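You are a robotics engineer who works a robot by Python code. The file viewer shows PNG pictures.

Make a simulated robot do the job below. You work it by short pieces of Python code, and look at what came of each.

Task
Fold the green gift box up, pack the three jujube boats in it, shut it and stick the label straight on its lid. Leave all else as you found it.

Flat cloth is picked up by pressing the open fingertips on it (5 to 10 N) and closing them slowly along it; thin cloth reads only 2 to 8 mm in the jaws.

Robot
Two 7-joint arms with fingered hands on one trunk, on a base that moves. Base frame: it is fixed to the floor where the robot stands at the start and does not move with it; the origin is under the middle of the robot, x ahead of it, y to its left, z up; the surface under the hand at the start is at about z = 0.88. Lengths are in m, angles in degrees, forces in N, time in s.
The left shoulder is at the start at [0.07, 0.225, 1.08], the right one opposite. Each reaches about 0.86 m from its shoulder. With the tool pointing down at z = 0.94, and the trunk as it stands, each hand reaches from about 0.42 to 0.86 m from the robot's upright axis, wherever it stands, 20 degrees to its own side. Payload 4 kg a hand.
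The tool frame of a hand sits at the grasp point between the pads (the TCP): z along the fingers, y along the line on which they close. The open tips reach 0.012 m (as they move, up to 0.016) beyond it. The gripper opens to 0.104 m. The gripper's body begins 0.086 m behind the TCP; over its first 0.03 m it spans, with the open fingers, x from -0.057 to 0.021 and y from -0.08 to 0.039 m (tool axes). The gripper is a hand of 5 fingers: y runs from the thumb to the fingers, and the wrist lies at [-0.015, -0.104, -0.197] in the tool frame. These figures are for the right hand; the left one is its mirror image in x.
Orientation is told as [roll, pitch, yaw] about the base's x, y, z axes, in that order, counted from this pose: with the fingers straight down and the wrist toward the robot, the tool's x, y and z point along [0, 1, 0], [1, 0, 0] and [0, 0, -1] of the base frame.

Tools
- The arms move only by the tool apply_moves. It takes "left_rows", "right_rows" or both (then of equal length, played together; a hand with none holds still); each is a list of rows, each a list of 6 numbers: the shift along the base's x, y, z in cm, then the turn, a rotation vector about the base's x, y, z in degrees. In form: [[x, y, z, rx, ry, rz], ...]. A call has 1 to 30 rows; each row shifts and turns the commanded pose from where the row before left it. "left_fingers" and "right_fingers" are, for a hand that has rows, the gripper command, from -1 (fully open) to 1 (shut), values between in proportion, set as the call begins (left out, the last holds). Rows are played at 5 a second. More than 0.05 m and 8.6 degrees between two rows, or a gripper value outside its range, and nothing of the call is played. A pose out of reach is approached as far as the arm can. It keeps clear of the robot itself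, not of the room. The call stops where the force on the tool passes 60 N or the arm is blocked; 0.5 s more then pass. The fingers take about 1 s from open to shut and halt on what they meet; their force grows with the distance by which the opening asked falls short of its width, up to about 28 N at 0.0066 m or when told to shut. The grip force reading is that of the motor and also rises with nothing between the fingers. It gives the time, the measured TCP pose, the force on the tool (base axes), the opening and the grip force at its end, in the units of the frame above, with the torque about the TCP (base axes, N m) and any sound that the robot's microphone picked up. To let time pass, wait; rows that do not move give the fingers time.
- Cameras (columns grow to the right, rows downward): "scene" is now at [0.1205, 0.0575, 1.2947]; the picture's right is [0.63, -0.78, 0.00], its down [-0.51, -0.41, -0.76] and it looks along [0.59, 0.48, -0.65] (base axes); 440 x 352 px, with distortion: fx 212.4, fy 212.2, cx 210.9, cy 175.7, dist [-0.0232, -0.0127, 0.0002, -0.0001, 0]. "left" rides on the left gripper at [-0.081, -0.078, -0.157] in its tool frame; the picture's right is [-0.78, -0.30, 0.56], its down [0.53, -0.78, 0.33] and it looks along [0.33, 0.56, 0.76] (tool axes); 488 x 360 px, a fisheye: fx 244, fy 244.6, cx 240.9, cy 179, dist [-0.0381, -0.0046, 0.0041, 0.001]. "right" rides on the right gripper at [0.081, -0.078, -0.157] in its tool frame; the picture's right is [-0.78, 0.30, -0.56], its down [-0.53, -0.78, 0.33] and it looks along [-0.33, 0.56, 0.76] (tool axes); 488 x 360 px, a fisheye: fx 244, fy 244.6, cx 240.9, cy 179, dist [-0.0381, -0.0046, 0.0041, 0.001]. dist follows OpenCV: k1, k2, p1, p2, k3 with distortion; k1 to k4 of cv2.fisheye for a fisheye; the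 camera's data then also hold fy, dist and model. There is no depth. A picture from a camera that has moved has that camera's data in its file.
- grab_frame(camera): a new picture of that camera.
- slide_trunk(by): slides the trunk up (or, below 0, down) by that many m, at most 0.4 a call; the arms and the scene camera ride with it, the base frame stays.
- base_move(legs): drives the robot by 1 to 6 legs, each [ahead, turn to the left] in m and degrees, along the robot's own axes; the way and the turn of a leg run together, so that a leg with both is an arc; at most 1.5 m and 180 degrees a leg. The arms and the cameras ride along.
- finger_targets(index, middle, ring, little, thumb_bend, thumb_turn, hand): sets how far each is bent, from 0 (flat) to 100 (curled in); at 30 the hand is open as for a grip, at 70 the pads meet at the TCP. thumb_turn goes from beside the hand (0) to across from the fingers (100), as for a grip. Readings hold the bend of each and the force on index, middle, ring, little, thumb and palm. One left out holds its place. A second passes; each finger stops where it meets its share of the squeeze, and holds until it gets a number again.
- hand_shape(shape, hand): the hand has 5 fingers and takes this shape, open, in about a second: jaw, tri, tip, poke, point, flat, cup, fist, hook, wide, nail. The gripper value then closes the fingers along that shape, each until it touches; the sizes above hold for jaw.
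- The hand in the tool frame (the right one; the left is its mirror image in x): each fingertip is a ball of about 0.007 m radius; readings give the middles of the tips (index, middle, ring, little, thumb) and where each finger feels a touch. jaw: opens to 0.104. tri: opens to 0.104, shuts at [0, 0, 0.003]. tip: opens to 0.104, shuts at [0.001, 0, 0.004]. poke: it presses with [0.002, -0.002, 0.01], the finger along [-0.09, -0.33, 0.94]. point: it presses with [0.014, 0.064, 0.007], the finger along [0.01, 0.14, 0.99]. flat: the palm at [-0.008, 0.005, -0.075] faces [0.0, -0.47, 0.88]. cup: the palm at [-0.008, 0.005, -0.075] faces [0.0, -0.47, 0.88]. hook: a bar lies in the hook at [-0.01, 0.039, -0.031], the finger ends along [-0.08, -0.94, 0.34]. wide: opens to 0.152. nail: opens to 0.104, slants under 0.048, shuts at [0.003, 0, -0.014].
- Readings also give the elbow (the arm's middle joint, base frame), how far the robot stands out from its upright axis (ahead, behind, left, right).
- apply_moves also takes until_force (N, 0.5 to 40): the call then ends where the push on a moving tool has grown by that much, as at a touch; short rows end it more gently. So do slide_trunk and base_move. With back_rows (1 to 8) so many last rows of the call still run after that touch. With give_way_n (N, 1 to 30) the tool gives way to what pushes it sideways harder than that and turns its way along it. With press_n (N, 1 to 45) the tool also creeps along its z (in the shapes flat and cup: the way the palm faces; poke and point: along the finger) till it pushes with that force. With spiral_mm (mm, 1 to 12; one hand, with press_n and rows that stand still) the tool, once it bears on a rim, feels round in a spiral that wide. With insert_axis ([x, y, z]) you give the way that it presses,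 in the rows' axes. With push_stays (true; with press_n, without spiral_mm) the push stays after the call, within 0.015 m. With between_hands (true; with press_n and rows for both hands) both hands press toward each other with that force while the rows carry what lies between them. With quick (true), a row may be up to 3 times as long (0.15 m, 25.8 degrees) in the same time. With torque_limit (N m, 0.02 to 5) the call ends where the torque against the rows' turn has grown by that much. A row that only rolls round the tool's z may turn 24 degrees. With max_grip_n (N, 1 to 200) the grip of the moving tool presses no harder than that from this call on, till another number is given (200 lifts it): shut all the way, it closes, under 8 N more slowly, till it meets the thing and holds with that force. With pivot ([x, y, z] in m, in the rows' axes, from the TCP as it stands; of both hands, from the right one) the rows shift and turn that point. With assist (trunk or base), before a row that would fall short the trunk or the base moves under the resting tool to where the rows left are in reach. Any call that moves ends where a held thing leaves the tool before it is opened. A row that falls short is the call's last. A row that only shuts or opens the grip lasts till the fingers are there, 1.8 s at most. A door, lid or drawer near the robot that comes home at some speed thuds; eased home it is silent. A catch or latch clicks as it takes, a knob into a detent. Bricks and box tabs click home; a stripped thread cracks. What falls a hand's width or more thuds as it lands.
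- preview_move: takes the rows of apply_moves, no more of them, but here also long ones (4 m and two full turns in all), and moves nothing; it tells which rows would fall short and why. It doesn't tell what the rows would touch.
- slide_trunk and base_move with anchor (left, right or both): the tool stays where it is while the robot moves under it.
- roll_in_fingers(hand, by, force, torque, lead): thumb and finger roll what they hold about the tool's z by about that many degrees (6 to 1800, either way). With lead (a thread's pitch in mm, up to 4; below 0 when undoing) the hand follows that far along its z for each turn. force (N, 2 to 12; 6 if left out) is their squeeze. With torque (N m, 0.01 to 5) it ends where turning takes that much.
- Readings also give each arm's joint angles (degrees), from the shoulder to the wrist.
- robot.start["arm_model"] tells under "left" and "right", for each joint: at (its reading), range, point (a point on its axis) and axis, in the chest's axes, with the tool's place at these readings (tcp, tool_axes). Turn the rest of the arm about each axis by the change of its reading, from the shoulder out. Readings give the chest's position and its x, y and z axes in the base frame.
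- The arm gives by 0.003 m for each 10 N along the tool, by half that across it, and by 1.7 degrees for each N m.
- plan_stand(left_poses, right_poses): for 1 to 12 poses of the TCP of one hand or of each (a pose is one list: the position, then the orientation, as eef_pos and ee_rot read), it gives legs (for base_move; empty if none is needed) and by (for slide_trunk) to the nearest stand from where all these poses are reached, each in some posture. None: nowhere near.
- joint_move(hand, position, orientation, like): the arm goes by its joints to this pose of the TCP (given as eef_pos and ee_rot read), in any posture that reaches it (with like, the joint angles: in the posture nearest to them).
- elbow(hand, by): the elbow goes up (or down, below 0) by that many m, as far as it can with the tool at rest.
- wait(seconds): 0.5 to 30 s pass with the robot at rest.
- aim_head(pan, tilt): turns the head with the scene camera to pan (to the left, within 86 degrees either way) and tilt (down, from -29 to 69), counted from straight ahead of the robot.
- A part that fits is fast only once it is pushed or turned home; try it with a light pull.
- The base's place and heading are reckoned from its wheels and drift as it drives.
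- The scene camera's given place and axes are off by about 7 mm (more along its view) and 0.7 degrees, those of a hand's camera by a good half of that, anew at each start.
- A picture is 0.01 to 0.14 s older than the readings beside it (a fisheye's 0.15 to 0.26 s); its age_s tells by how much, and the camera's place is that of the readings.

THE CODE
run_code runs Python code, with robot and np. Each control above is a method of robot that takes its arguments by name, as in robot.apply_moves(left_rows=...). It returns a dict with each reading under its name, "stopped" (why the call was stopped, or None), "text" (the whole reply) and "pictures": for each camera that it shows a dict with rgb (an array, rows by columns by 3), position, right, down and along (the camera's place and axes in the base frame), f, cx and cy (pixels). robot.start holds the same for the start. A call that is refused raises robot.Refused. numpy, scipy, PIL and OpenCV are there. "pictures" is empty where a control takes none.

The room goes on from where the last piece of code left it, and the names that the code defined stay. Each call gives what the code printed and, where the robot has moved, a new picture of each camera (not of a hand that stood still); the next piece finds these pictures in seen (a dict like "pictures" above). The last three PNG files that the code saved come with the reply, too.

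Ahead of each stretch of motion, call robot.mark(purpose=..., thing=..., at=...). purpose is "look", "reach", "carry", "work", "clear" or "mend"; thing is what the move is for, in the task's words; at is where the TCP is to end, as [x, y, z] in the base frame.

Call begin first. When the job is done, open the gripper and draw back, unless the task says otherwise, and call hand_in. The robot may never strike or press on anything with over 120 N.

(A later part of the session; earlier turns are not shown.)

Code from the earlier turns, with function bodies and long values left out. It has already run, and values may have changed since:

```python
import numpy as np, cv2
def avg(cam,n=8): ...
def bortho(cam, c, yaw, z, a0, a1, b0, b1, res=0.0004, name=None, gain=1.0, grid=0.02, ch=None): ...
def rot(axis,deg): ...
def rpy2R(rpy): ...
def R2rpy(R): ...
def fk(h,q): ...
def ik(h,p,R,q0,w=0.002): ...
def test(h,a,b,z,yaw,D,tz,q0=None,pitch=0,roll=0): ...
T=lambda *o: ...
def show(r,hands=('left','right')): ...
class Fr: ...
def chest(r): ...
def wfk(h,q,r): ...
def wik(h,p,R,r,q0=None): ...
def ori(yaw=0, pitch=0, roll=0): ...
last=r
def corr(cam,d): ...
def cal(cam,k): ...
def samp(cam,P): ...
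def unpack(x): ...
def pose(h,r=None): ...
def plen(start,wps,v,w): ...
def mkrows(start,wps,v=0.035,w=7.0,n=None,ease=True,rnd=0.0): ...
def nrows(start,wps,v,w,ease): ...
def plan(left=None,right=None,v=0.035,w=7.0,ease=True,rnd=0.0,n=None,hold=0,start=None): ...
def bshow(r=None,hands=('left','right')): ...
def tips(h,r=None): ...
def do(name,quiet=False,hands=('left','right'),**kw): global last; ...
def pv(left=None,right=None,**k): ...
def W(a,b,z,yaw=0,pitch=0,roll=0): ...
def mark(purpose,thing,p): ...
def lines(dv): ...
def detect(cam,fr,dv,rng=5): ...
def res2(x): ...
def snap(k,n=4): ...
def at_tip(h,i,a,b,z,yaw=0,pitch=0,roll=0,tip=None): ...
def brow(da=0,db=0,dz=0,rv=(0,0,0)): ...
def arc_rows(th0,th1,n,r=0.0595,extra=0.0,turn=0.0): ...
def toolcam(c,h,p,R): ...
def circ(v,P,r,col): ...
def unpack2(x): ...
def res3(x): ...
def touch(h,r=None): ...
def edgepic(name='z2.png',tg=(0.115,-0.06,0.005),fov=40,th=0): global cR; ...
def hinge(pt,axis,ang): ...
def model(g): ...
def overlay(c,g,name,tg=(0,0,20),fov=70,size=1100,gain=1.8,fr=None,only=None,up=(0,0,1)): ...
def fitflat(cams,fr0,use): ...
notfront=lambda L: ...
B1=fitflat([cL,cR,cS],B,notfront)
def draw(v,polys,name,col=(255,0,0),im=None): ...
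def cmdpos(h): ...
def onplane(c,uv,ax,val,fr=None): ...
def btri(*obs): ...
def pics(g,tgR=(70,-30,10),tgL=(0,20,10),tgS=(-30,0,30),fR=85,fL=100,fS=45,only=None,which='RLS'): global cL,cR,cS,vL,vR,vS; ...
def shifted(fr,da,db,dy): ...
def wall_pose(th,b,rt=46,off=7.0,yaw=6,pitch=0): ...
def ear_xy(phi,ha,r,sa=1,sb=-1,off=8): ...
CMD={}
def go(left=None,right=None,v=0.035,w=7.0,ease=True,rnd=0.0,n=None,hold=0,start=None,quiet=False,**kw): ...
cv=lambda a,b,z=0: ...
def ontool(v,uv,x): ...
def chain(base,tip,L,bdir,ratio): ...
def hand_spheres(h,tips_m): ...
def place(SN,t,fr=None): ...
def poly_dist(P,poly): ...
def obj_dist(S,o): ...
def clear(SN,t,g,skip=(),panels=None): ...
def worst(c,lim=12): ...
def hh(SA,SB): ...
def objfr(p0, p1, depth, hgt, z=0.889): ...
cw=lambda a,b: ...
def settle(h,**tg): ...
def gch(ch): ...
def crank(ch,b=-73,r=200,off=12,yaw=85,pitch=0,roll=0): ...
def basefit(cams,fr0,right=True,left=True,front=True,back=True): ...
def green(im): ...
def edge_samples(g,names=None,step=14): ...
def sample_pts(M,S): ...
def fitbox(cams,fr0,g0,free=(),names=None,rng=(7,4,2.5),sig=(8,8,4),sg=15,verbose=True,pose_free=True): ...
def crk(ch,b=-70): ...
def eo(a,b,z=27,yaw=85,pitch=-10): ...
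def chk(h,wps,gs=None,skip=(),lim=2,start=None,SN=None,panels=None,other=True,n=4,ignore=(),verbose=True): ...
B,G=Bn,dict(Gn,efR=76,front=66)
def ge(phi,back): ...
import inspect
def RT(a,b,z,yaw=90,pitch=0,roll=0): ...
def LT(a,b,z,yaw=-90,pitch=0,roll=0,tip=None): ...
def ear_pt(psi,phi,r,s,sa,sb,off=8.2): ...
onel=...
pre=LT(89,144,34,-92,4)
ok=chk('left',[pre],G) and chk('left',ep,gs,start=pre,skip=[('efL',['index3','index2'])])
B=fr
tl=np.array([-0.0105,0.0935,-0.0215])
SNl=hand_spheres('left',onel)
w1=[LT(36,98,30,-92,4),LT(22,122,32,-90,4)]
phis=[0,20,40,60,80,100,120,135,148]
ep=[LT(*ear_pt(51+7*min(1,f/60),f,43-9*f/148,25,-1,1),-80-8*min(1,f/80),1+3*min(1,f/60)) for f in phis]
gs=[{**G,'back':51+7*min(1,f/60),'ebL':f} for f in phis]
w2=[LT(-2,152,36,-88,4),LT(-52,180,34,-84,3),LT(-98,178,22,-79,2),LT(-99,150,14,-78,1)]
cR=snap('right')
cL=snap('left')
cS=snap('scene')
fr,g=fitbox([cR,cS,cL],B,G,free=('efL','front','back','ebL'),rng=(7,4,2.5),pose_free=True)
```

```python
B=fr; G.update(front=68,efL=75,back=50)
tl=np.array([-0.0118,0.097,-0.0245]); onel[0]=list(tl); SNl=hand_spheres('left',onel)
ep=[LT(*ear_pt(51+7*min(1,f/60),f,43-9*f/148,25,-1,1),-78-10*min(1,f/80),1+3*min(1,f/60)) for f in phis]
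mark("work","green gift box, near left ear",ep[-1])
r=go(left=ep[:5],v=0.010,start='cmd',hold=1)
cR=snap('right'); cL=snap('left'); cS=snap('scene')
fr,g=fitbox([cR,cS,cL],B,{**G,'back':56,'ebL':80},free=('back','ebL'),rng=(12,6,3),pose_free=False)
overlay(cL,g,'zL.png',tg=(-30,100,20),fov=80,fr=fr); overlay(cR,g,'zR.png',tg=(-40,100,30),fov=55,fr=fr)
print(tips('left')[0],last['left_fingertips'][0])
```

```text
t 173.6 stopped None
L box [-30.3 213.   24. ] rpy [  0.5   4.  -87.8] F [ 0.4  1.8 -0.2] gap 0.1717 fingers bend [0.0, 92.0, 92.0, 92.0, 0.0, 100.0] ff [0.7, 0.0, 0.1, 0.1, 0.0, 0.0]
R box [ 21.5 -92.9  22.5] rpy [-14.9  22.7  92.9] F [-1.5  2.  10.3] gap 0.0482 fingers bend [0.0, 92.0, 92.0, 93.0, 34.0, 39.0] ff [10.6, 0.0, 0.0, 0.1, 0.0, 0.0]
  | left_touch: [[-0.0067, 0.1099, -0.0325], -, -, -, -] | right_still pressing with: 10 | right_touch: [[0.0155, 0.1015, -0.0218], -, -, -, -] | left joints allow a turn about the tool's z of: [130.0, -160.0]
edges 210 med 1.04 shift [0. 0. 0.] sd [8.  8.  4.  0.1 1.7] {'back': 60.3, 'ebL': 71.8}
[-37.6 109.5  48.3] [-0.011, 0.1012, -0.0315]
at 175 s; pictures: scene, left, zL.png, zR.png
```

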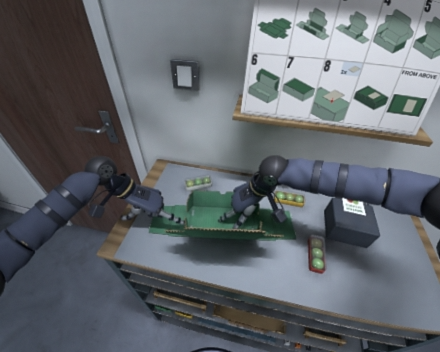

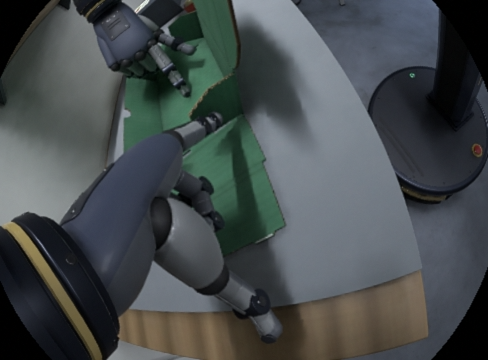

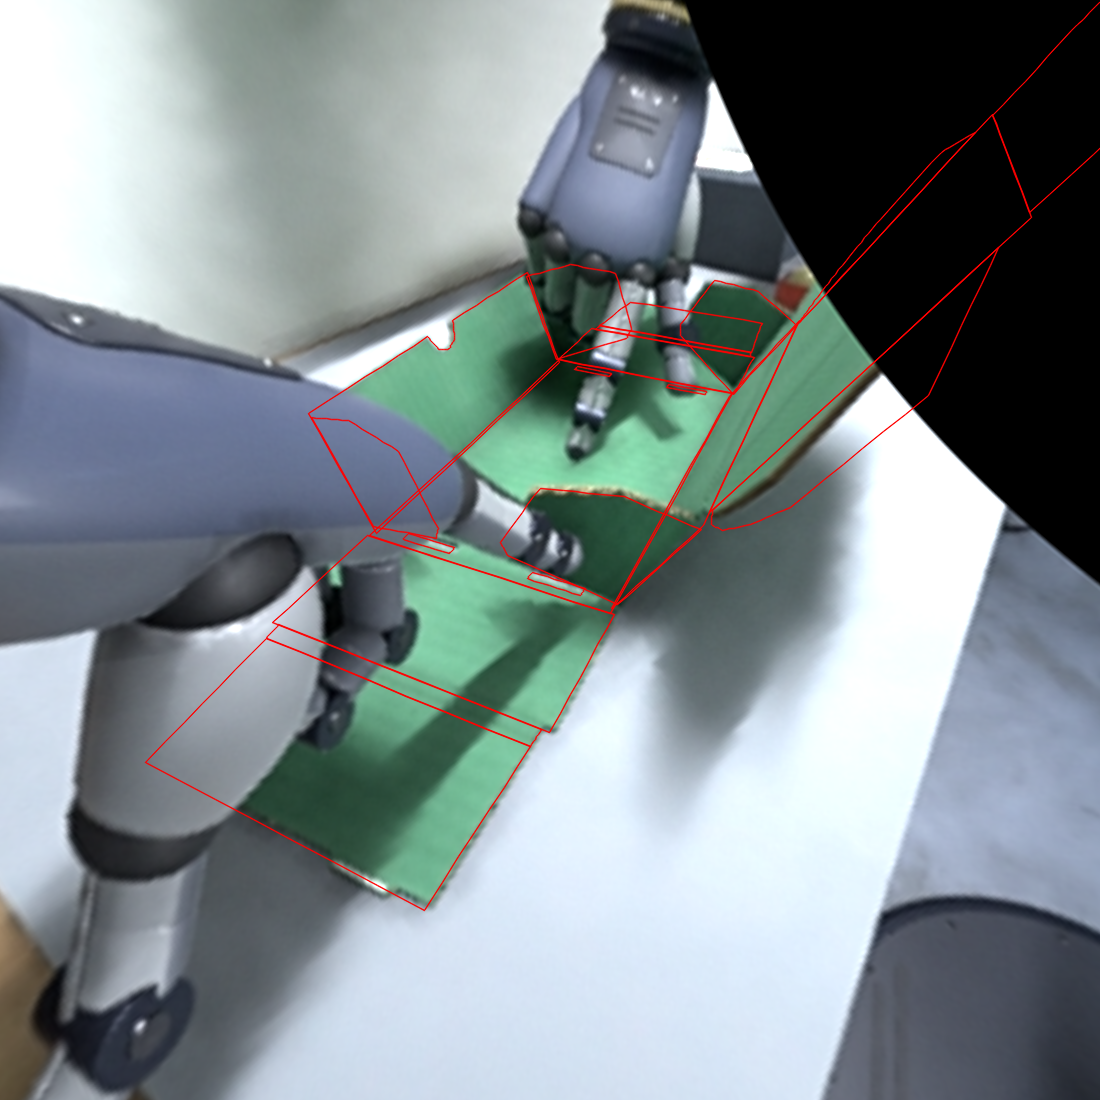

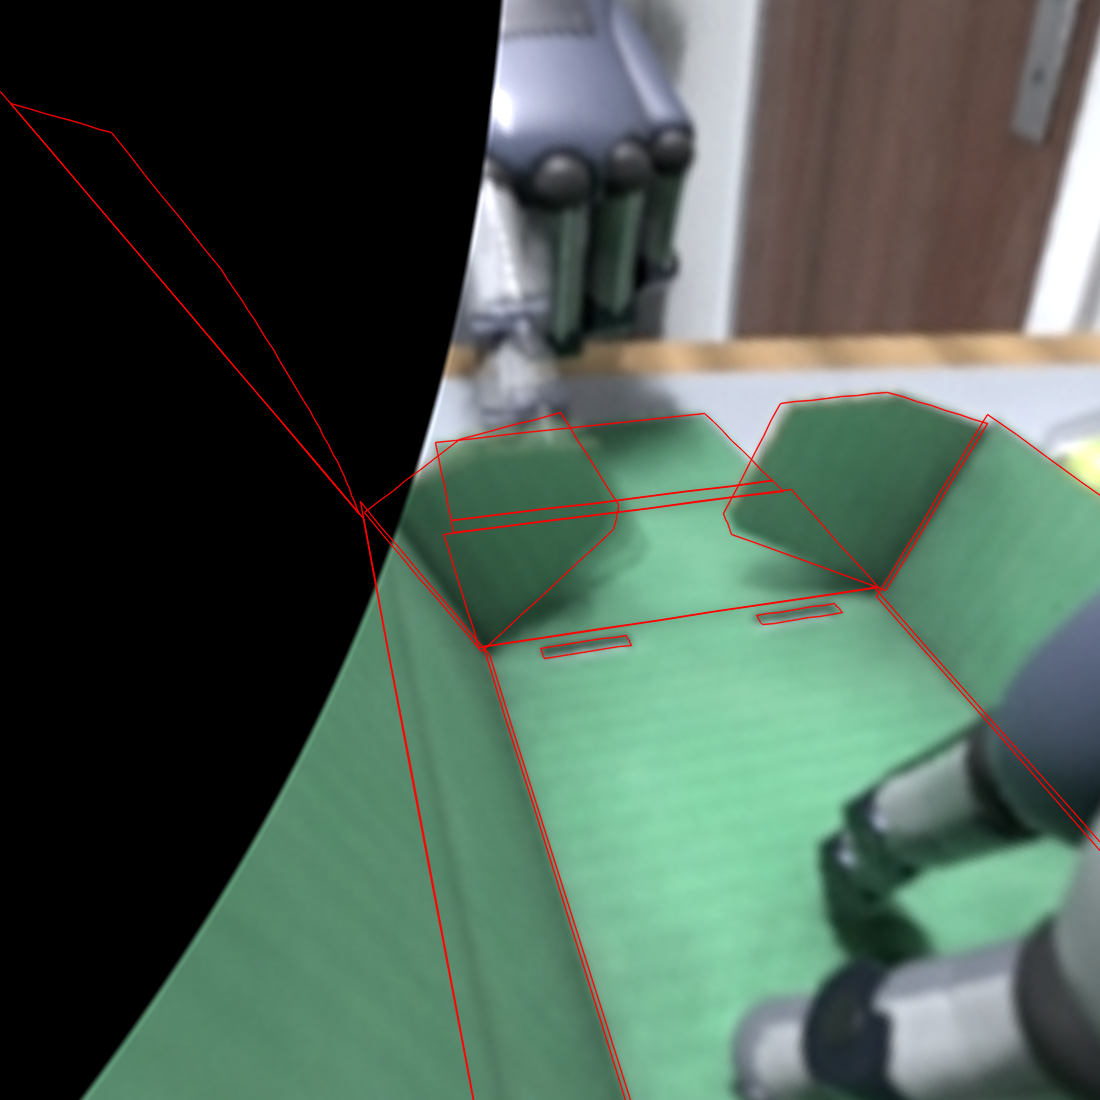

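```python
cR=snap('right'); cL=snap('left'); cS=snap('scene')
fr,g=fitbox([cR,cS,cL],B,{**G,'back':56,'ebL':85},free=('back','ebL'),rng=(12,6,3),pose_free=False)
overlay(cL,g,'zL.png',tg=(-30,100,20),fov=60,fr=fr); overlay(cR,g,'zR.png',tg=(-40,100,30),fov=55,fr=fr)
```

```text
edges 209 med 1.07 shift [0. 0. 0.] sd [8.  8.  4.  0.1 1.7] {'back': 60.3, 'ebL': 71.7}
at 175 s; pictures: zL.png, zR.png
```

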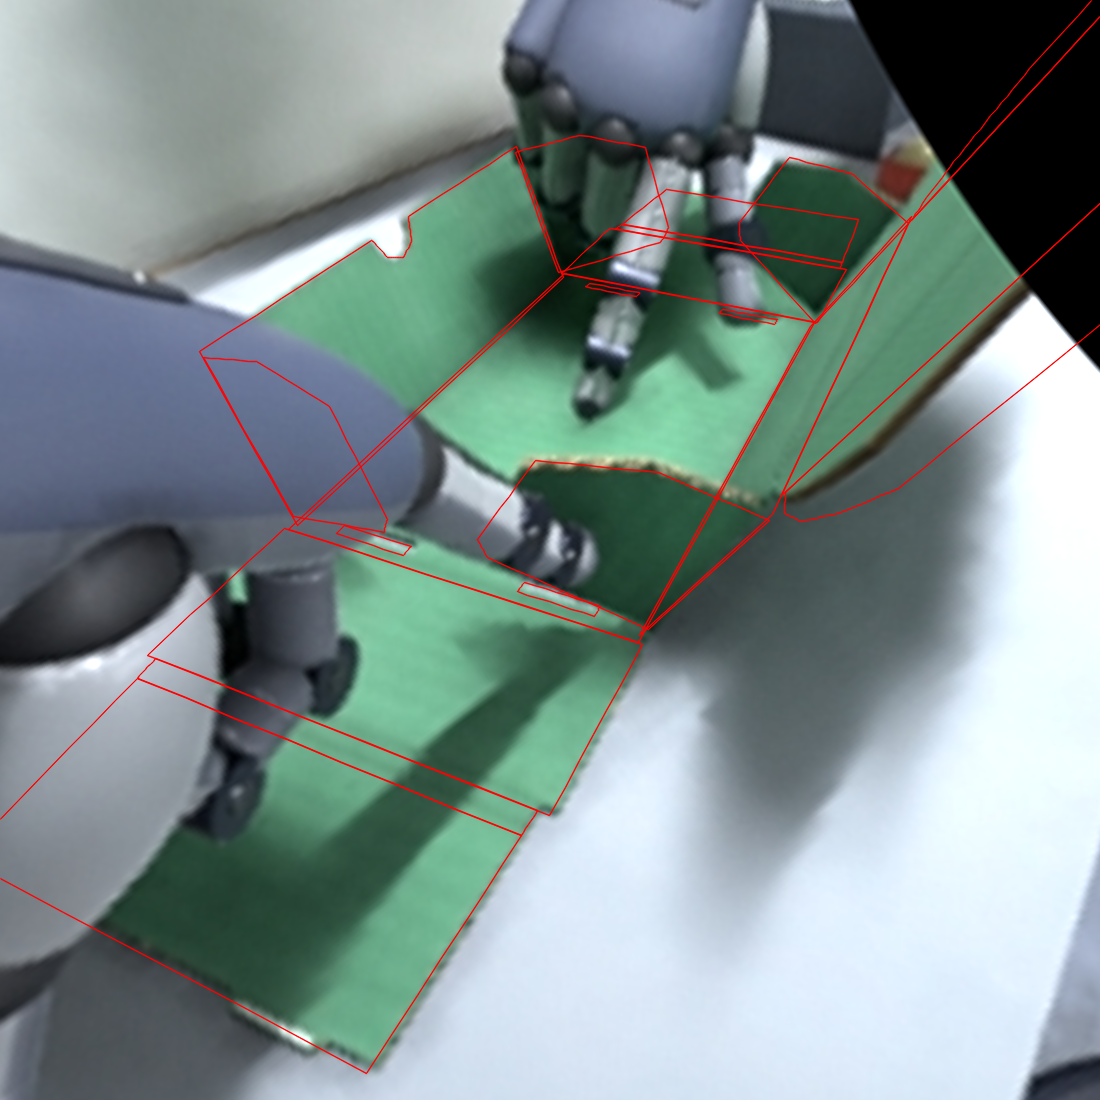

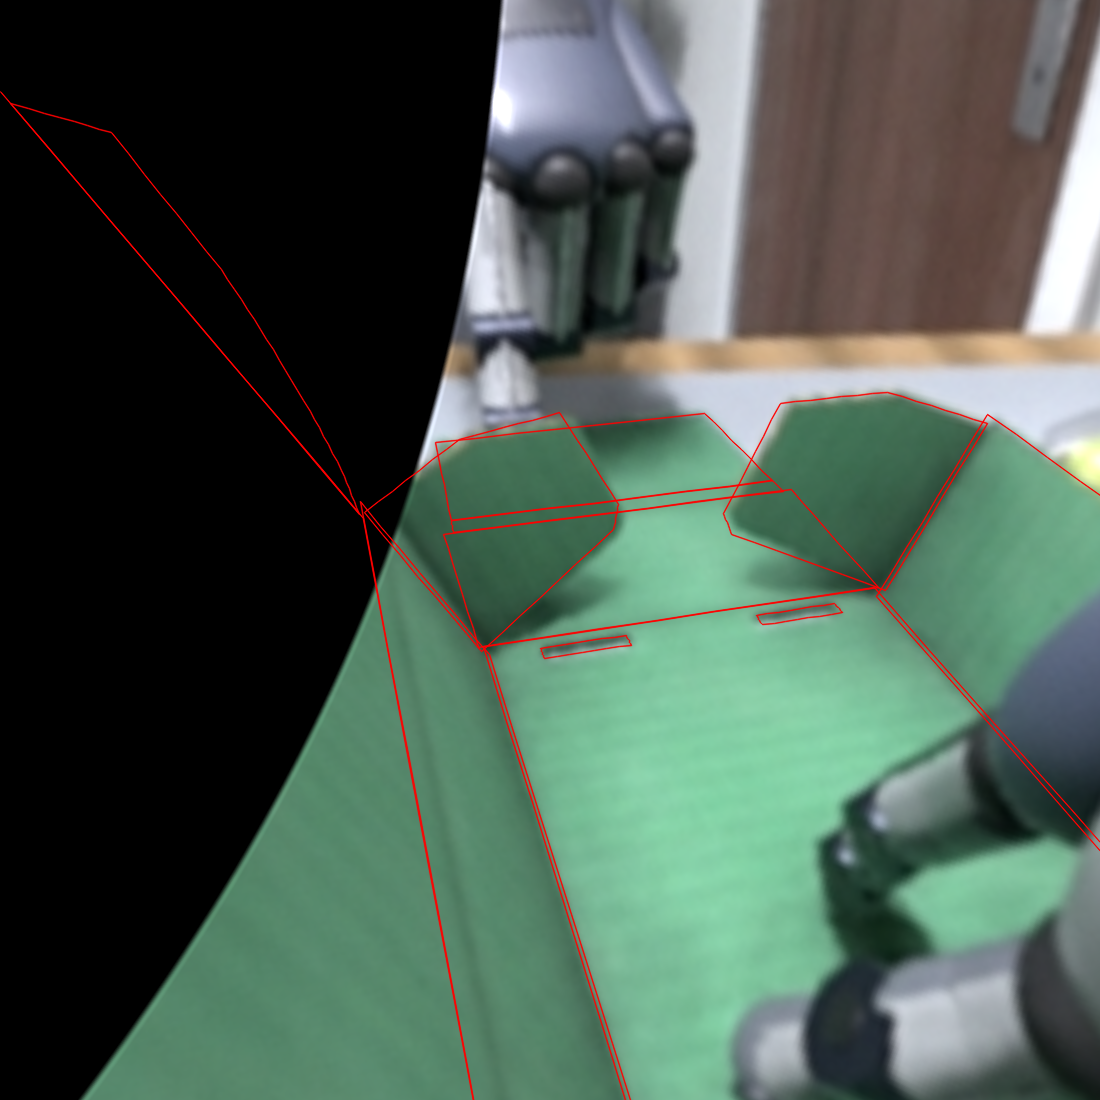

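```python
ph2=[100,120,135,148]
ep2=[LT(*(ear_pt(63,f,40-6*(f-100)/48,25,-1,1)+np.array([0,2,-5])),-88,4) for f in ph2]
for p in ep2: print(np.round(B.l(p[0]+p[1]@tl)*1000))
if chk('left',ep2,[{**G,'back':62,'ebL':f} for f in ph2],SN=SNl,skip=[('ebL',['index3','index2'])]):
    r=go(left=ep2,v=0.007,start='cmd',hold=3)
    do('wait',seconds=0.5,quiet=True) if False else None
    cR=snap('right'); cL=snap('left'); cS=snap('scene'); cR=snap('right')
    fr,g=fitbox([cR,cS,cL],B,{**G,'back':58,'ebL':142},free=('back','ebL'),rng=(10,6,3),pose_free=True)
    overlay(cL,g,'zL.png',tg=(-30,100,20),fov=70,fr=fr); overlay(cR,g,'zR.png',tg=(-40,100,30),fov=55,fr=fr)
    print(tips('left')[0],last['left_fingertips'][0])
```

```text
[-33. 103.  36.]
[-36.  90.  34.]
[-41.  83.  31.]
[-47.  78.  29.]
clear {}
t 177.4 stopped None
L box [-36.6 174.6  12.1] rpy [  0.4   3.9 -87.7] F [ 0.1 -0.9  0.3] gap 0.1613 fingers bend [3.0, 92.0, 92.0, 92.0, 0.0, 100.0] ff [0.5, 0.1, 0.0, 0.0, 0.0, 0.0]
R box [ 22.9 -94.1  24.3] rpy [-14.9  22.9  92.7] F [-2.   3.   9.6] gap 0.0484 fingers bend [0.0, 92.0, 92.0, 93.0, 34.0, 39.0] ff [10.0, 0.0, 0.0, 0.0, 0.0, 0.0]
  | left_mean force: [0.27, 0.52, 0.16] | left_touch: [[-0.0058, 0.1005, -0.0187], -, -, -, -] | right_mean force: [-2.96, 3.28, 9.71] | right_still pressing with: 10 | right_touch: [[0.0145, 0.0998, -0.0217], -, -, -, -] | left joints allow a turn about the tool's z of: [140.0, -160.0]
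edges 160 med 0.99 shift [-1.1  0.1  0.2] sd [0.2 0.2 0.1 0.3 1.5] {'back': 58.2, 'ebL': 143.7}
[-34.8  80.3  25.3] [-0.0019, 0.0931, -0.0196]
at 179 s; pictures: scene, left, zL.png, zR.png
```

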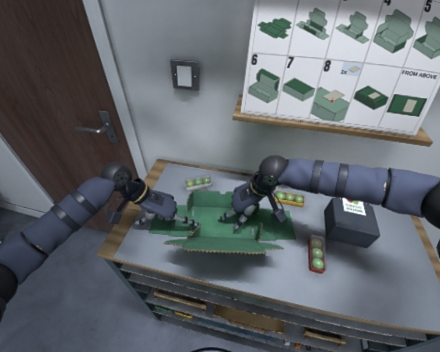

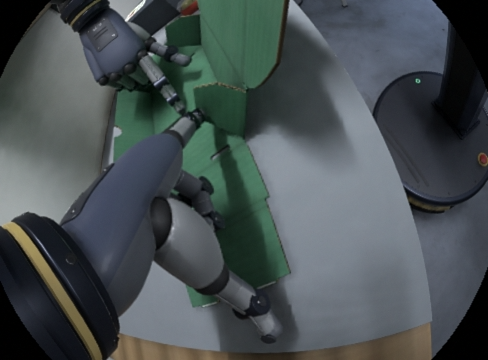

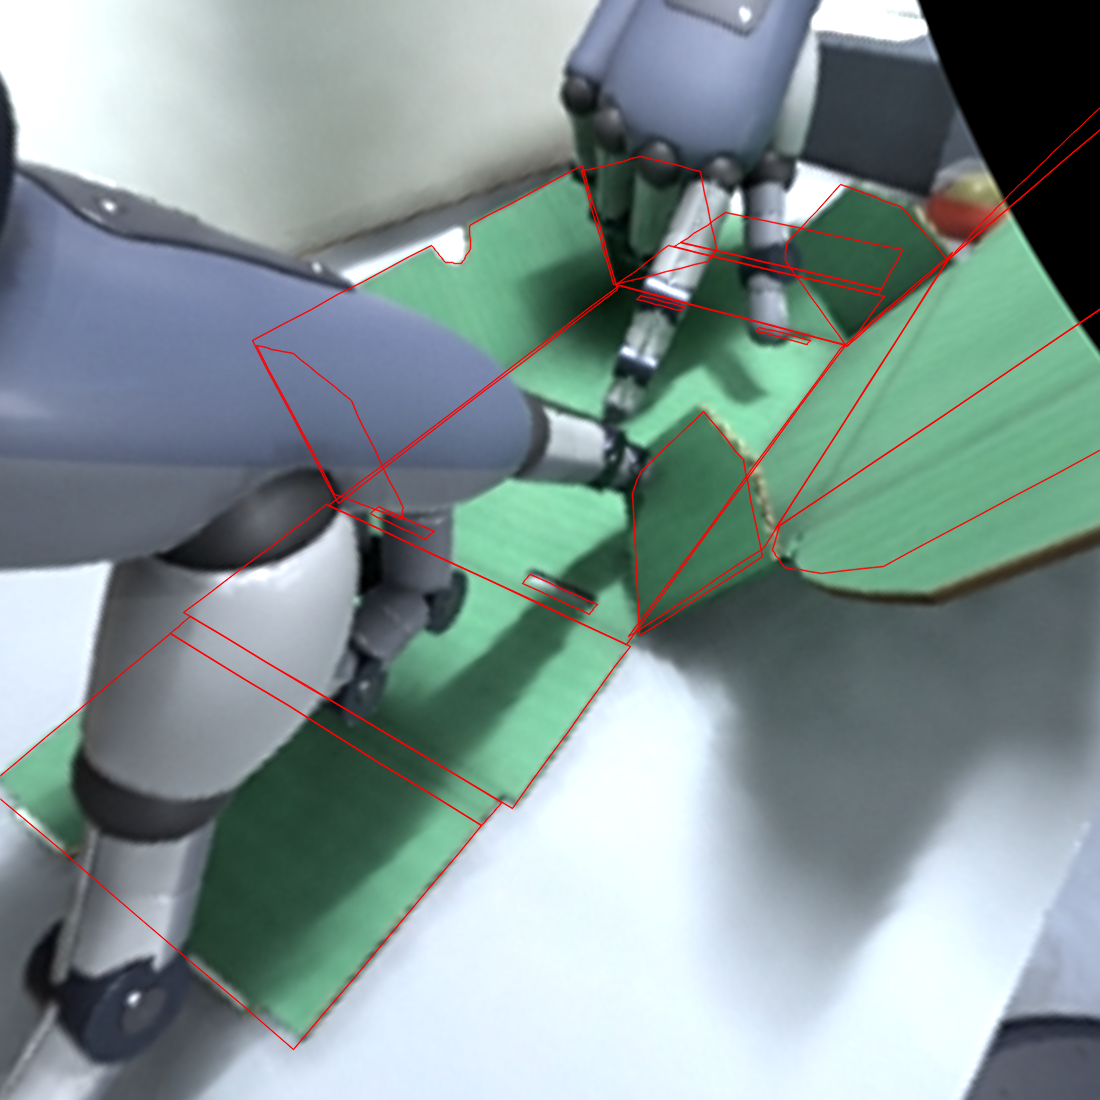

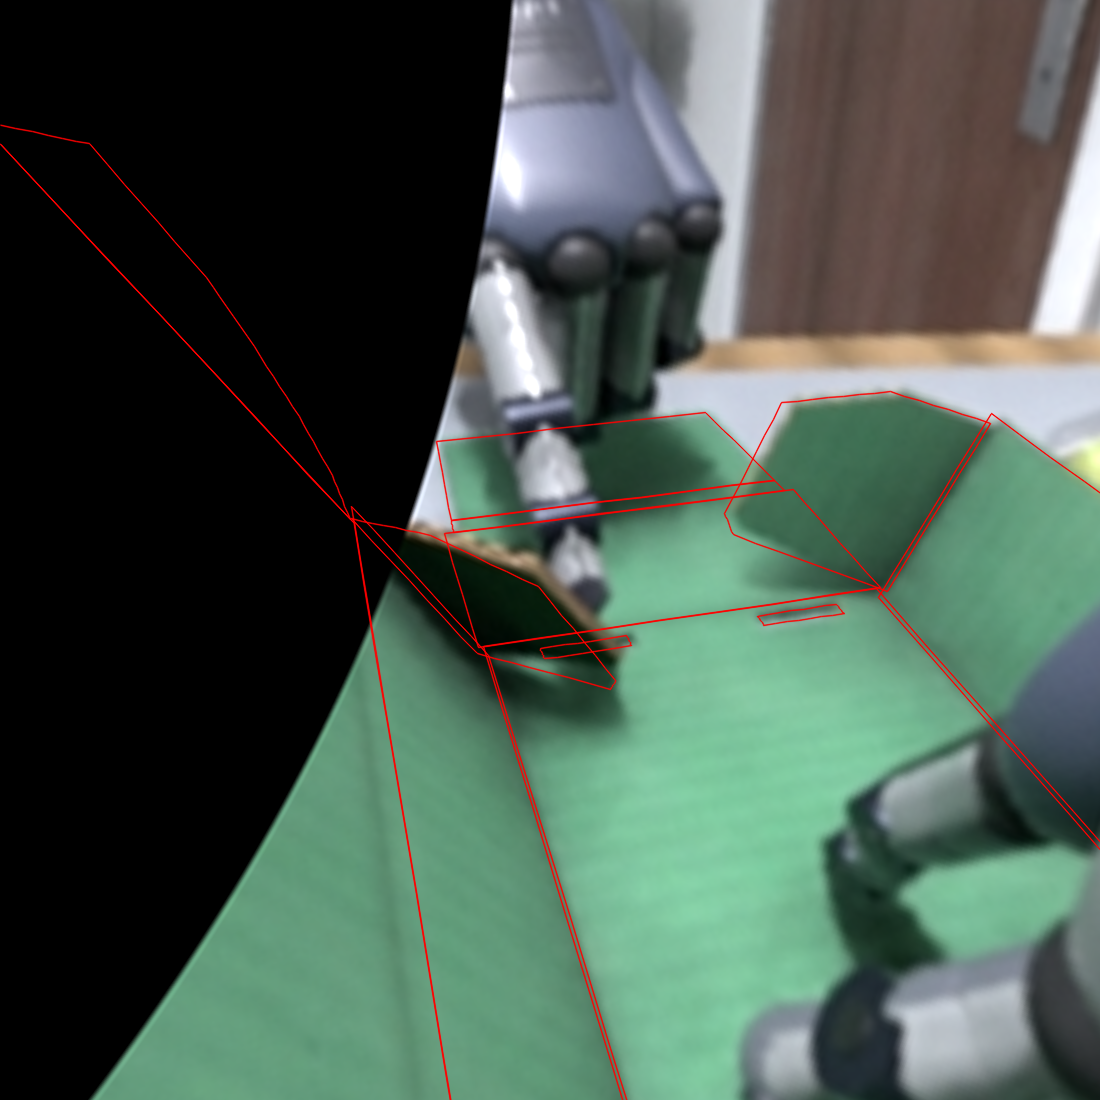

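```python
B=fr; G.update(back=52,ebL=70)
w1=[LT(-32,94,32,-88,4),LT(-14,122,36,-89,4),LT(-2,160,46,-90,2)]
chk('left',w1[1:],G,start=w1[0],SN=SNl,skip=[('ebL',['index3'])])
w2=[LT(4,260,60,-90,-8),LT(6,368,25,-90,-20)]
print([worst(clear(SNl,p,G),25) for p in w2])
print(np.round(B.l(cmdpos('right')[0])*1000,1), np.round(B.l(pose('right')[0])*1000,1))
pv(left=w1+w2+[LT(6,350,-10,-90,-20),LT(6,320,58,-90,-22),LT(6,230,108,-90,-22),LT(6,170,80,-90,-10)])
mark("reach","green gift box, left side flap",w2[-1])
go(left=w1,v=0.02,start='cmd')
```

```text
NOT CLEAR {'ebL': (-1.4, 'index2', 0)}
[{}, {}]
[ 20.7 -98.1  17.6] [ 23.6 -94.3  24.3]
left hand would fall short: row 9, 10, 11 (row 9: the arm is stretched; short by 0.016 m and 2.0 degrees; another posture of the arm reaches the last pose; with assist the robot looks for a place from which the rows are in reach)
left fingertips at the last pose, as now bent (base frame): [[0.523, 0.536, 0.971], [0.505, 0.646, 0.971], [0.519, 0.654, 0.975], [0.529, 0.656, 0.98], [0.48, 0.707, 0.931]]
t 180.7 stopped None
L box [ 10.1 257.3  25.7] rpy [  0.3   2.  -90.2] F [ 0.2 -0.3 -0.4] gap 0.1675 fingers bend [0.0, 92.0, 92.0, 92.0, 0.0, 100.0] ff [0.0, 0.1, 0.0, 0.1, 0.0, 0.0]
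R box [ 23.6 -94.3  24.5] rpy [-14.9  22.9  92.5] F [-2.1  3.1 10.6] gap 0.0486 fingers bend [0.0, 92.0, 92.0, 93.0, 34.0, 39.0] ff [10.5, 0.0, 0.0, 0.0, 0.0, 0.0]
  | right_still pressing with: 10 | right_touch: [[0.0149, 0.1014, -0.0222], -, -, -, -] | left joints allow a turn about the tool's z of: [110.0, -180.0]
at 181 s; pictures: scene, left
```

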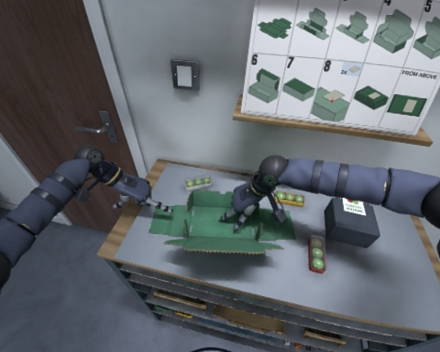

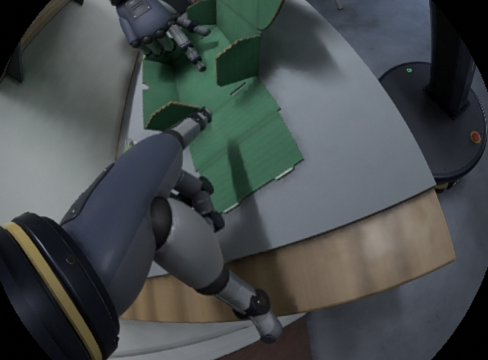

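```python
cR=snap('right'); cL=snap('left'); cS=snap('scene')
fr,g=fitbox([cR,cS,cL],B,G,free=('back','ebL','efL','front','ebR'),rng=(9,5,2.5),pose_free=True)
overlay(cL,g,'zL.png',tg=(0,100,20),fov=80,fr=fr)
for yaw,pitch in ((-72,-12),(-65,-15),(-75,-5)):
    w2=[LT(2,260,60,-82,-4),LT(6,368,25,yaw,pitch)]
    pv(left=w2+[LT(6,350,-10,yaw,pitch),LT(6,320,58,yaw-4,-20),LT(4,230,108,-84,-25),LT(0,170,80,-90,-15),LT(-10,200,35,-90,0)])
```

```text
edges 193 med 0.84 shift [ 0.1 -0.3 -0.2] sd [0.2 0.2 0.1 0.1 0.9 1.4 0.9 0.7] {'back': 51.9, 'ebL': 73.1, 'efL': 79.7, 'front': 69.5, 'ebR': 77.7}
every row is in reach
left fingertips at the last pose, as now bent (base frame): [[0.494, 0.556, 0.929], [0.484, 0.669, 0.945], [0.498, 0.676, 0.95], [0.508, 0.677, 0.955], [0.457, 0.735, 0.917]]
every row is in reach
left fingertips at the last pose, as now bent (base frame): [[0.494, 0.556, 0.929], [0.484, 0.669, 0.945], [0.498, 0.676, 0.95], [0.508, 0.677, 0.955], [0.457, 0.735, 0.917]]
every row is in reach
left fingertips at the last pose, as now bent (base frame): [[0.494, 0.556, 0.929], [0.484, 0.669, 0.945], [0.498, 0.675, 0.95], [0.508, 0.677, 0.955], [0.457, 0.735, 0.917]]
at 181 s; pictures: scene, zL.png
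```

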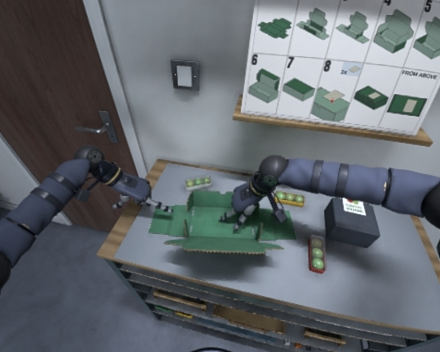

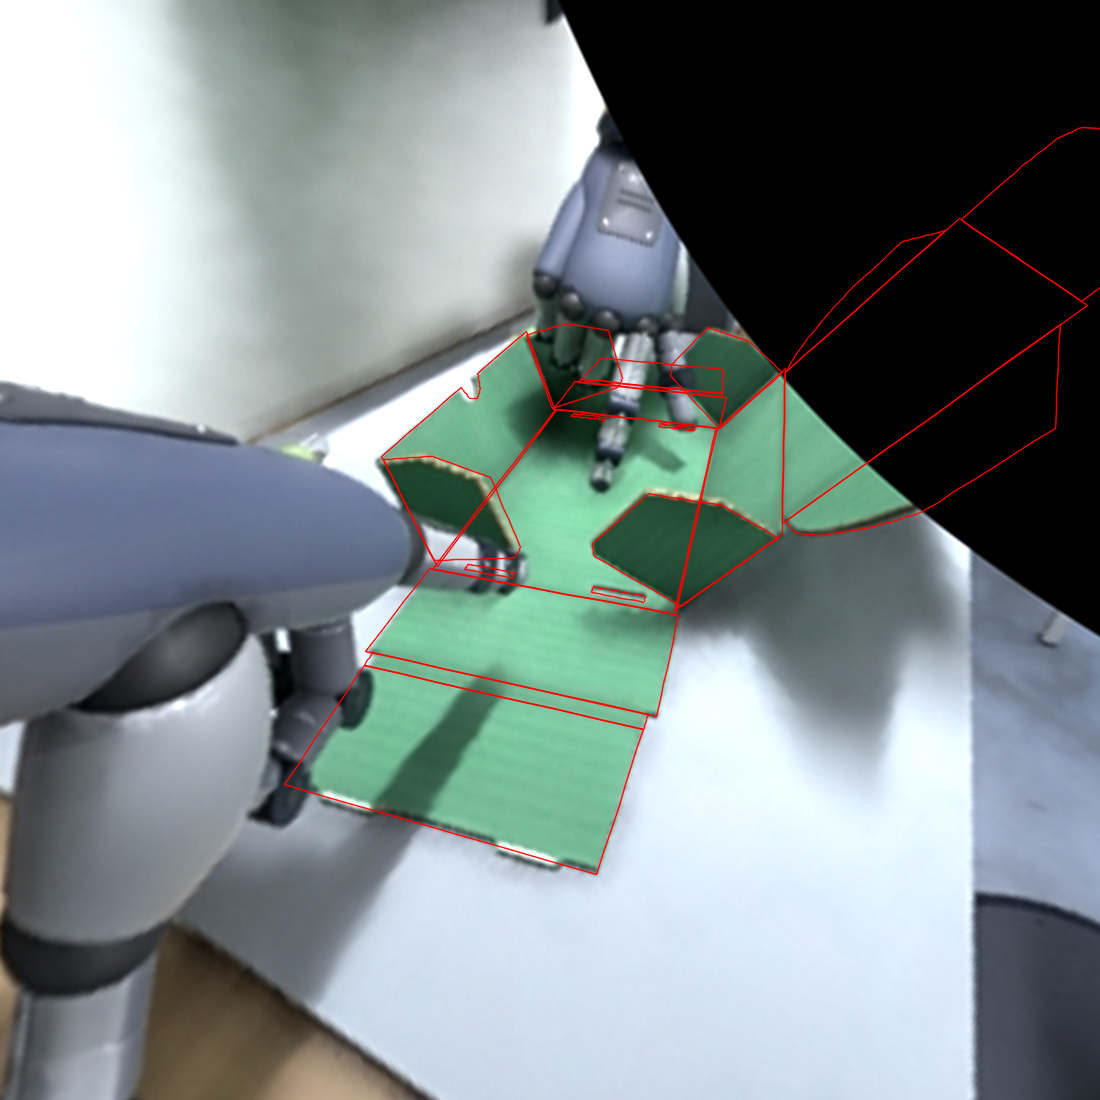

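```python
B=fr; G.update(back=52,ebL=73,efL=78,front=69,ebR=74)
w2=[LT(2,260,60,-82,-4),LT(4,372,25,-72,-12)]
pl=plan(left=w2,start=dict(CMD),n=14,rnd=0.0)
Lr=pl['left_rows']; n=len(Lr); print(n)
s=np.linspace(0,1,n+1); e=3*s**2-2*s**3
Rr=[brow(db=121*d) for d in np.diff(e)]
mark("carry","green gift box",(pose('right')[0]+B.R@np.array([0,0.121,0]),pose('right')[1]))
r=do('apply_moves',left_rows=Lr+[[0]*6]*2,right_rows=Rr+[[0]*6]*2); CMD['left']=w2[-1]
Bold=B
cR=snap('right'); cL=snap('left'); cS=snap('scene')
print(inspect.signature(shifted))
B1=Fr(B.w(np.array([0,0.117,0])),B.yaw)
overlay(cL,G,'zL.png',tg=(0,150,0),fov=80,fr=B1); overlay(cS,G,'zS.png',tg=(0,30,20),fov=50,gain=1.4,size=900,fr=B1)
print(tips('right')[0])
```

```text
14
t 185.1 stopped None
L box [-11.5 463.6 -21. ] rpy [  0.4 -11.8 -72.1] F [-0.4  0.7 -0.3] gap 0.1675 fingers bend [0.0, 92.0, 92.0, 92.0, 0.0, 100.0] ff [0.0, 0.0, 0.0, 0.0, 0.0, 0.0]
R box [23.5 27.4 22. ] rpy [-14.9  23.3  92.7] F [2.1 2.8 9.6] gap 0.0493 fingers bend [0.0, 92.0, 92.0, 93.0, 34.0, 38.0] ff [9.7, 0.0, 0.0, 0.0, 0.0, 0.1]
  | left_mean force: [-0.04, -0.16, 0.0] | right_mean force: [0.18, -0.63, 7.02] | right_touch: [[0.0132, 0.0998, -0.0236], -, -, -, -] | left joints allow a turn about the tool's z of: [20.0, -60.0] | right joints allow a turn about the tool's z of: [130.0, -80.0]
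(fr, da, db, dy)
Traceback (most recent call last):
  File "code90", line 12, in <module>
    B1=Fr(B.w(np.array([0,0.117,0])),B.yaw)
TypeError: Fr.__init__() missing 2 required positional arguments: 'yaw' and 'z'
at 185 s; pictures: scene, right, left
```

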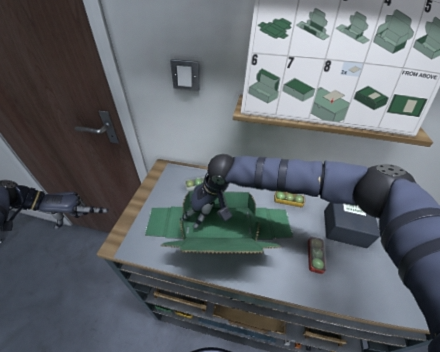

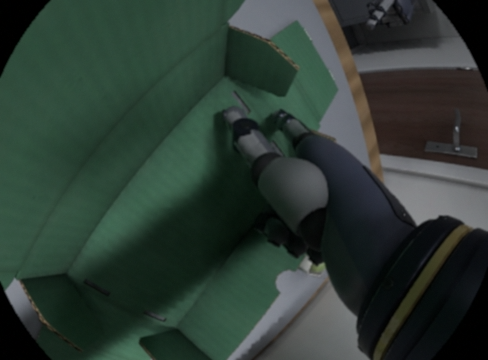

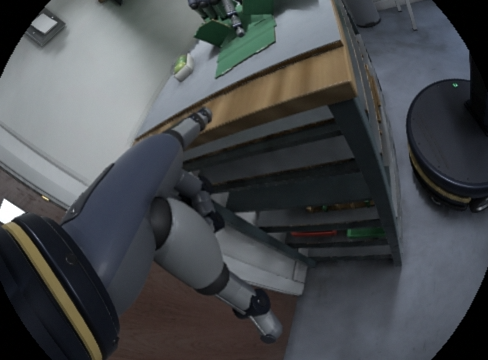

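```python
fr,g=fitbox([cR,cS,cL],B,G,free=('back','ebL','efL','front','ebR','efR'),rng=(9,5,2.5),pose_free=True)
overlay(cL,g,'zL.png',tg=(0,120,20),fov=40,fr=fr); overlay(cR,g,'zR.png',tg=(0,60,0),fov=95,fr=fr); overlay(cS,g,'zS.png',tg=(0,30,20),fov=50,gain=1.4,size=900,fr=fr)
print(tips('right'), last['right_fingertips'][0], last['right_joint angles'])
print(worst(clear(hand_spheres('right',last['right_fingertips']),pose('right'),g),15))
```

```text
edges 154 med 0.65 shift [-0.6 10.2  2.4] sd [0.3 0.3 0.1 0.2 1.1 2.  0.9 1.4 1.5] {'back': 51.9, 'ebL': 71.0, 'efL': 70.9, 'front': 64.2, 'ebR': 51.6, 'efR': 77.2}
[[ -0.2 126.5   3.9]
 [ 22.2  32.6  67.6]
 [ 34.5  34.   75.7]
 [ 48.5  37.5  85.7]
 [-36.7  79.3  28.9]] [0.0124, 0.0991, -0.0271] [76.6, 16.2, -97.0, 82.6, 71.7, -60.1, -26.9]
{'sL': (-3.6, 'index3'), 'table': (-0.4, 'index3'), 'ebL': (4.7, 'index1'), 'efL': (11.8, 'index2')}
at 185 s; pictures: zL.png, zR.png, zS.png
```

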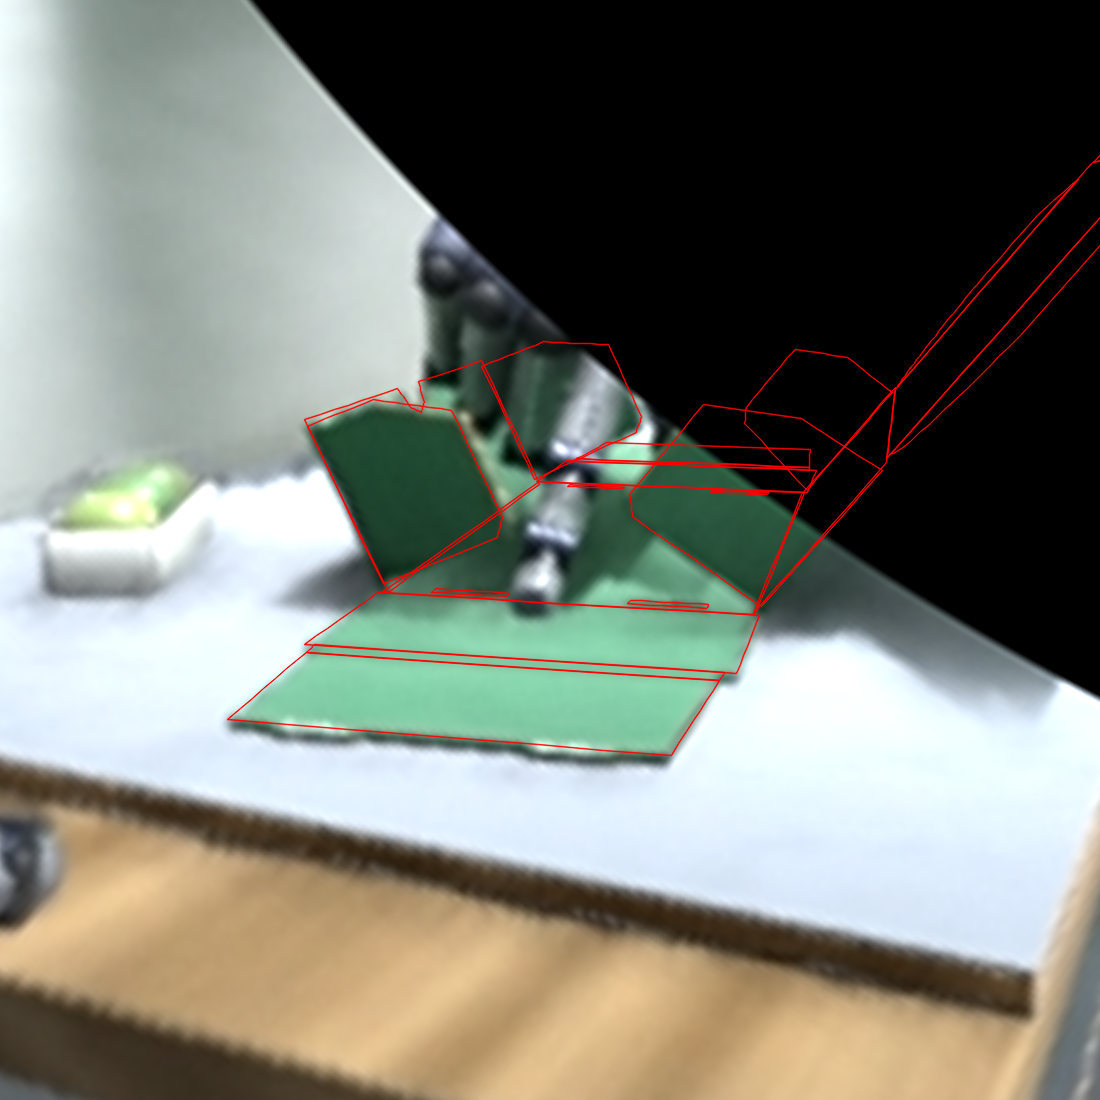

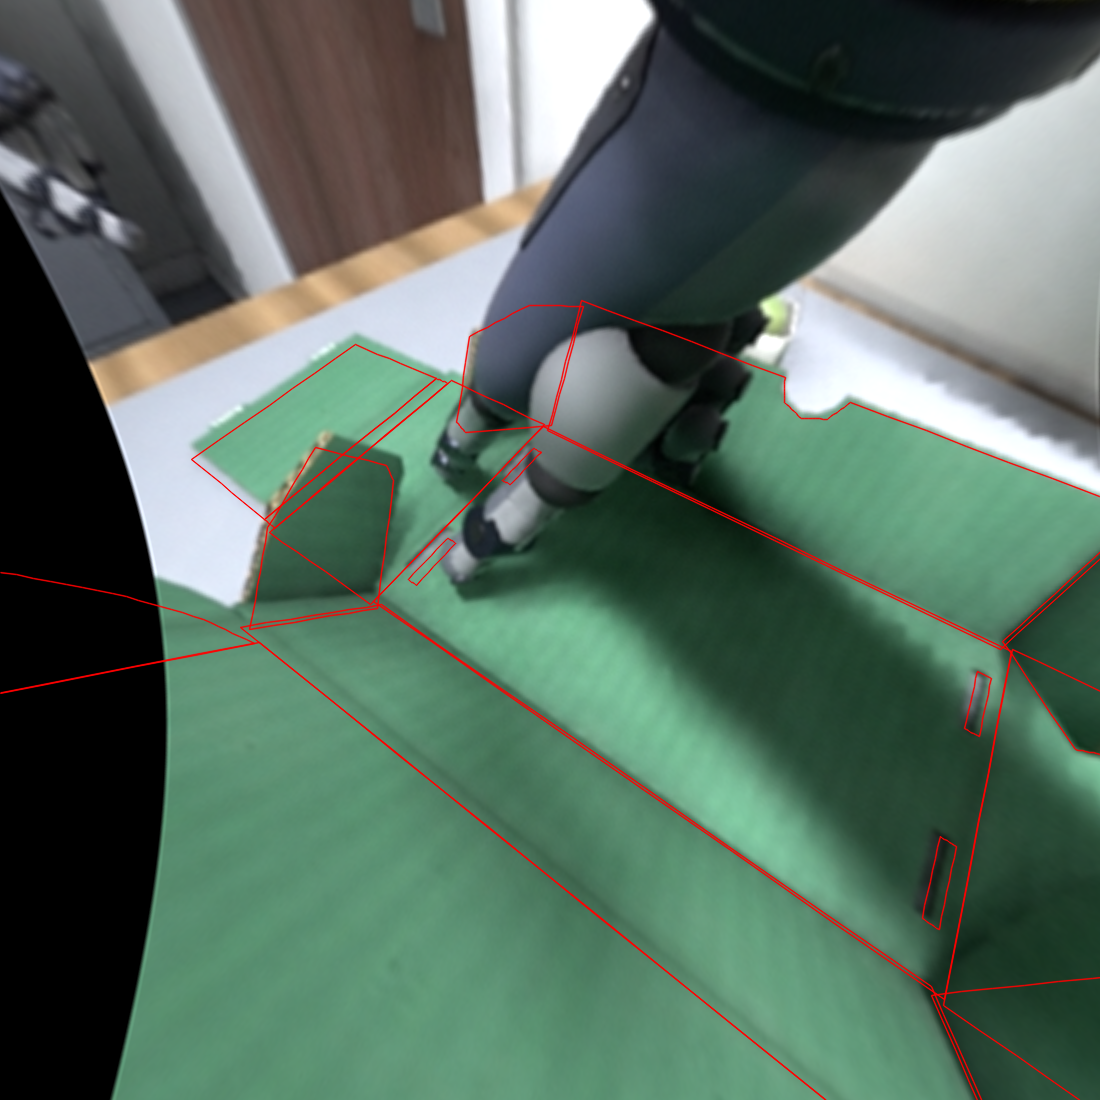

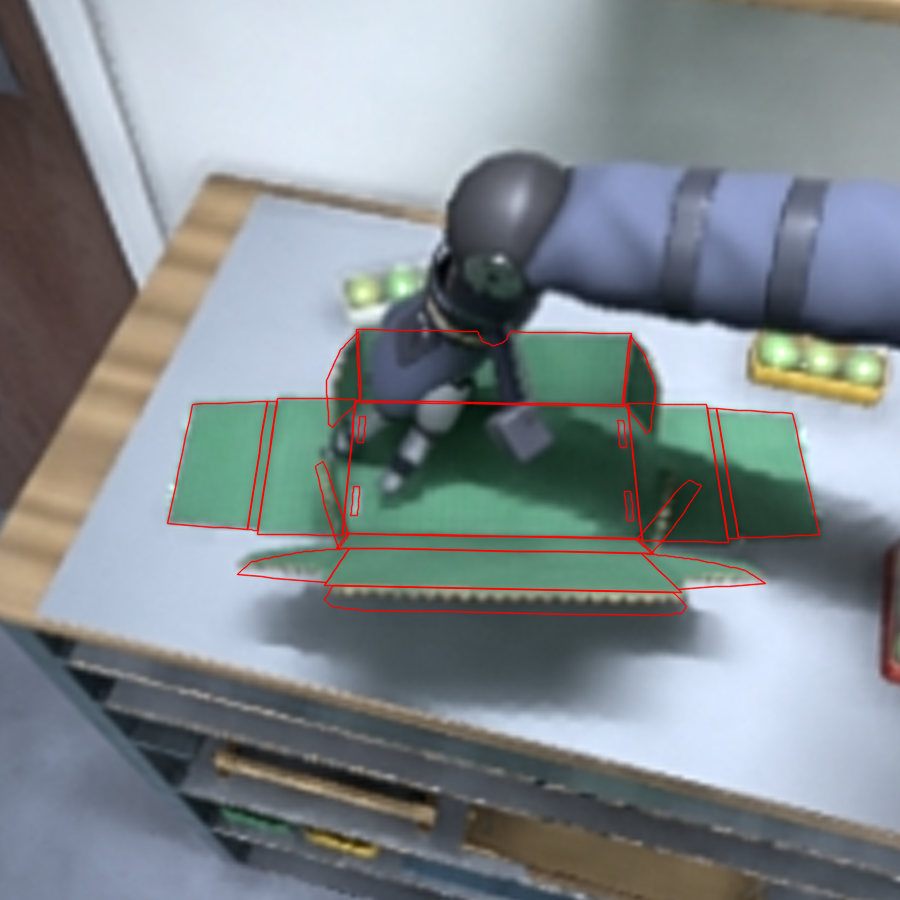

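```python
B=shifted(B,-0.6,11,0) if False else fr
G.update(back=53,ebL=72,efL=76,front=68,ebR=72,efR=77)
print(np.round(B.o,4),B.yaw)
# true table top (wood) and mat for clearance
w2=[LT(0,300,35,-76,-4),LT(0,225,30,-82,3),LT(0,208,13,-84,3)]
chk('left',w2,G,SN=SNl)
print(worst(clear(SNl,LT(0,208,5,-84,3),G),15))
pl=plan(left=w2,start=dict(CMD),v=0.028)
Lr=pl['left_rows']; n=len(Lr)
s=np.linspace(0,1,n+1); e=np.clip((s-0.4)/0.6,0,1); e=3*e**2-2*e**3
Rr=[brow(dz=16*d,db=-3*d) for d in np.diff(e)]
mark("mend","green gift box, left side flap",w2[-1])
r=do('apply_moves',left_rows=Lr,right_rows=Rr); CMD['left']=w2[-1]
print(tips('left')[0],tips('right')[0])
cR=snap('right'); cL=snap('left'); cS=snap('scene')
fr,g=fitbox([cR,cS,cL],B,G,free=('back','ebL','efL','front'),rng=(7,4,2.5),pose_free=True)
overlay(cL,g,'zL.png',tg=(0,150,10),fov=80,fr=fr)
```

```text
[0.5516 0.376  0.8917] 17.451958153052527
clear {'iL': (5.5, 'index3', 2), 'table': (8.7, 'index3', 2)}
{'iL': (-2.5, 'index3'), 'table': (0.7, 'index3')}
t 187.9 stopped None
L box [  2.7 306.3  -5.2] rpy [  0.    2.9 -83.9] F [-0.3  0.9 -0.2] gap 0.1675 fingers bend [0.0, 92.0, 92.0, 92.0, 0.0, 100.0] ff [0.0, 0.1, 0.1, 0.1, 0.0, 0.1]
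R box [22.   6.3 33.9] rpy [-15.   25.2  90. ] F [ 0.3  1.  -0.7] gap 0.0485 fingers bend [0.0, 92.0, 92.0, 93.0, 34.0, 39.0] ff [0.0, 0.0, 0.0, 0.1, 0.0, 0.1]
  | left joints allow a turn about the tool's z of: [120.0, -200.0] | right joints allow a turn about the tool's z of: [120.0, -90.0]
[  1.8 206.5  16.4] [  3.2 102.1  11.9]
edges 185 med 0.6 shift [-0.9 -1.4 -0.8] sd [0.2 0.2 0.1 0.1 0.7 0.8 0.7] {'back': 54.8, 'ebL': 75.7, 'efL': 73.2, 'front': 66.5}
at 188 s; pictures: scene, right, left, zL.png
```

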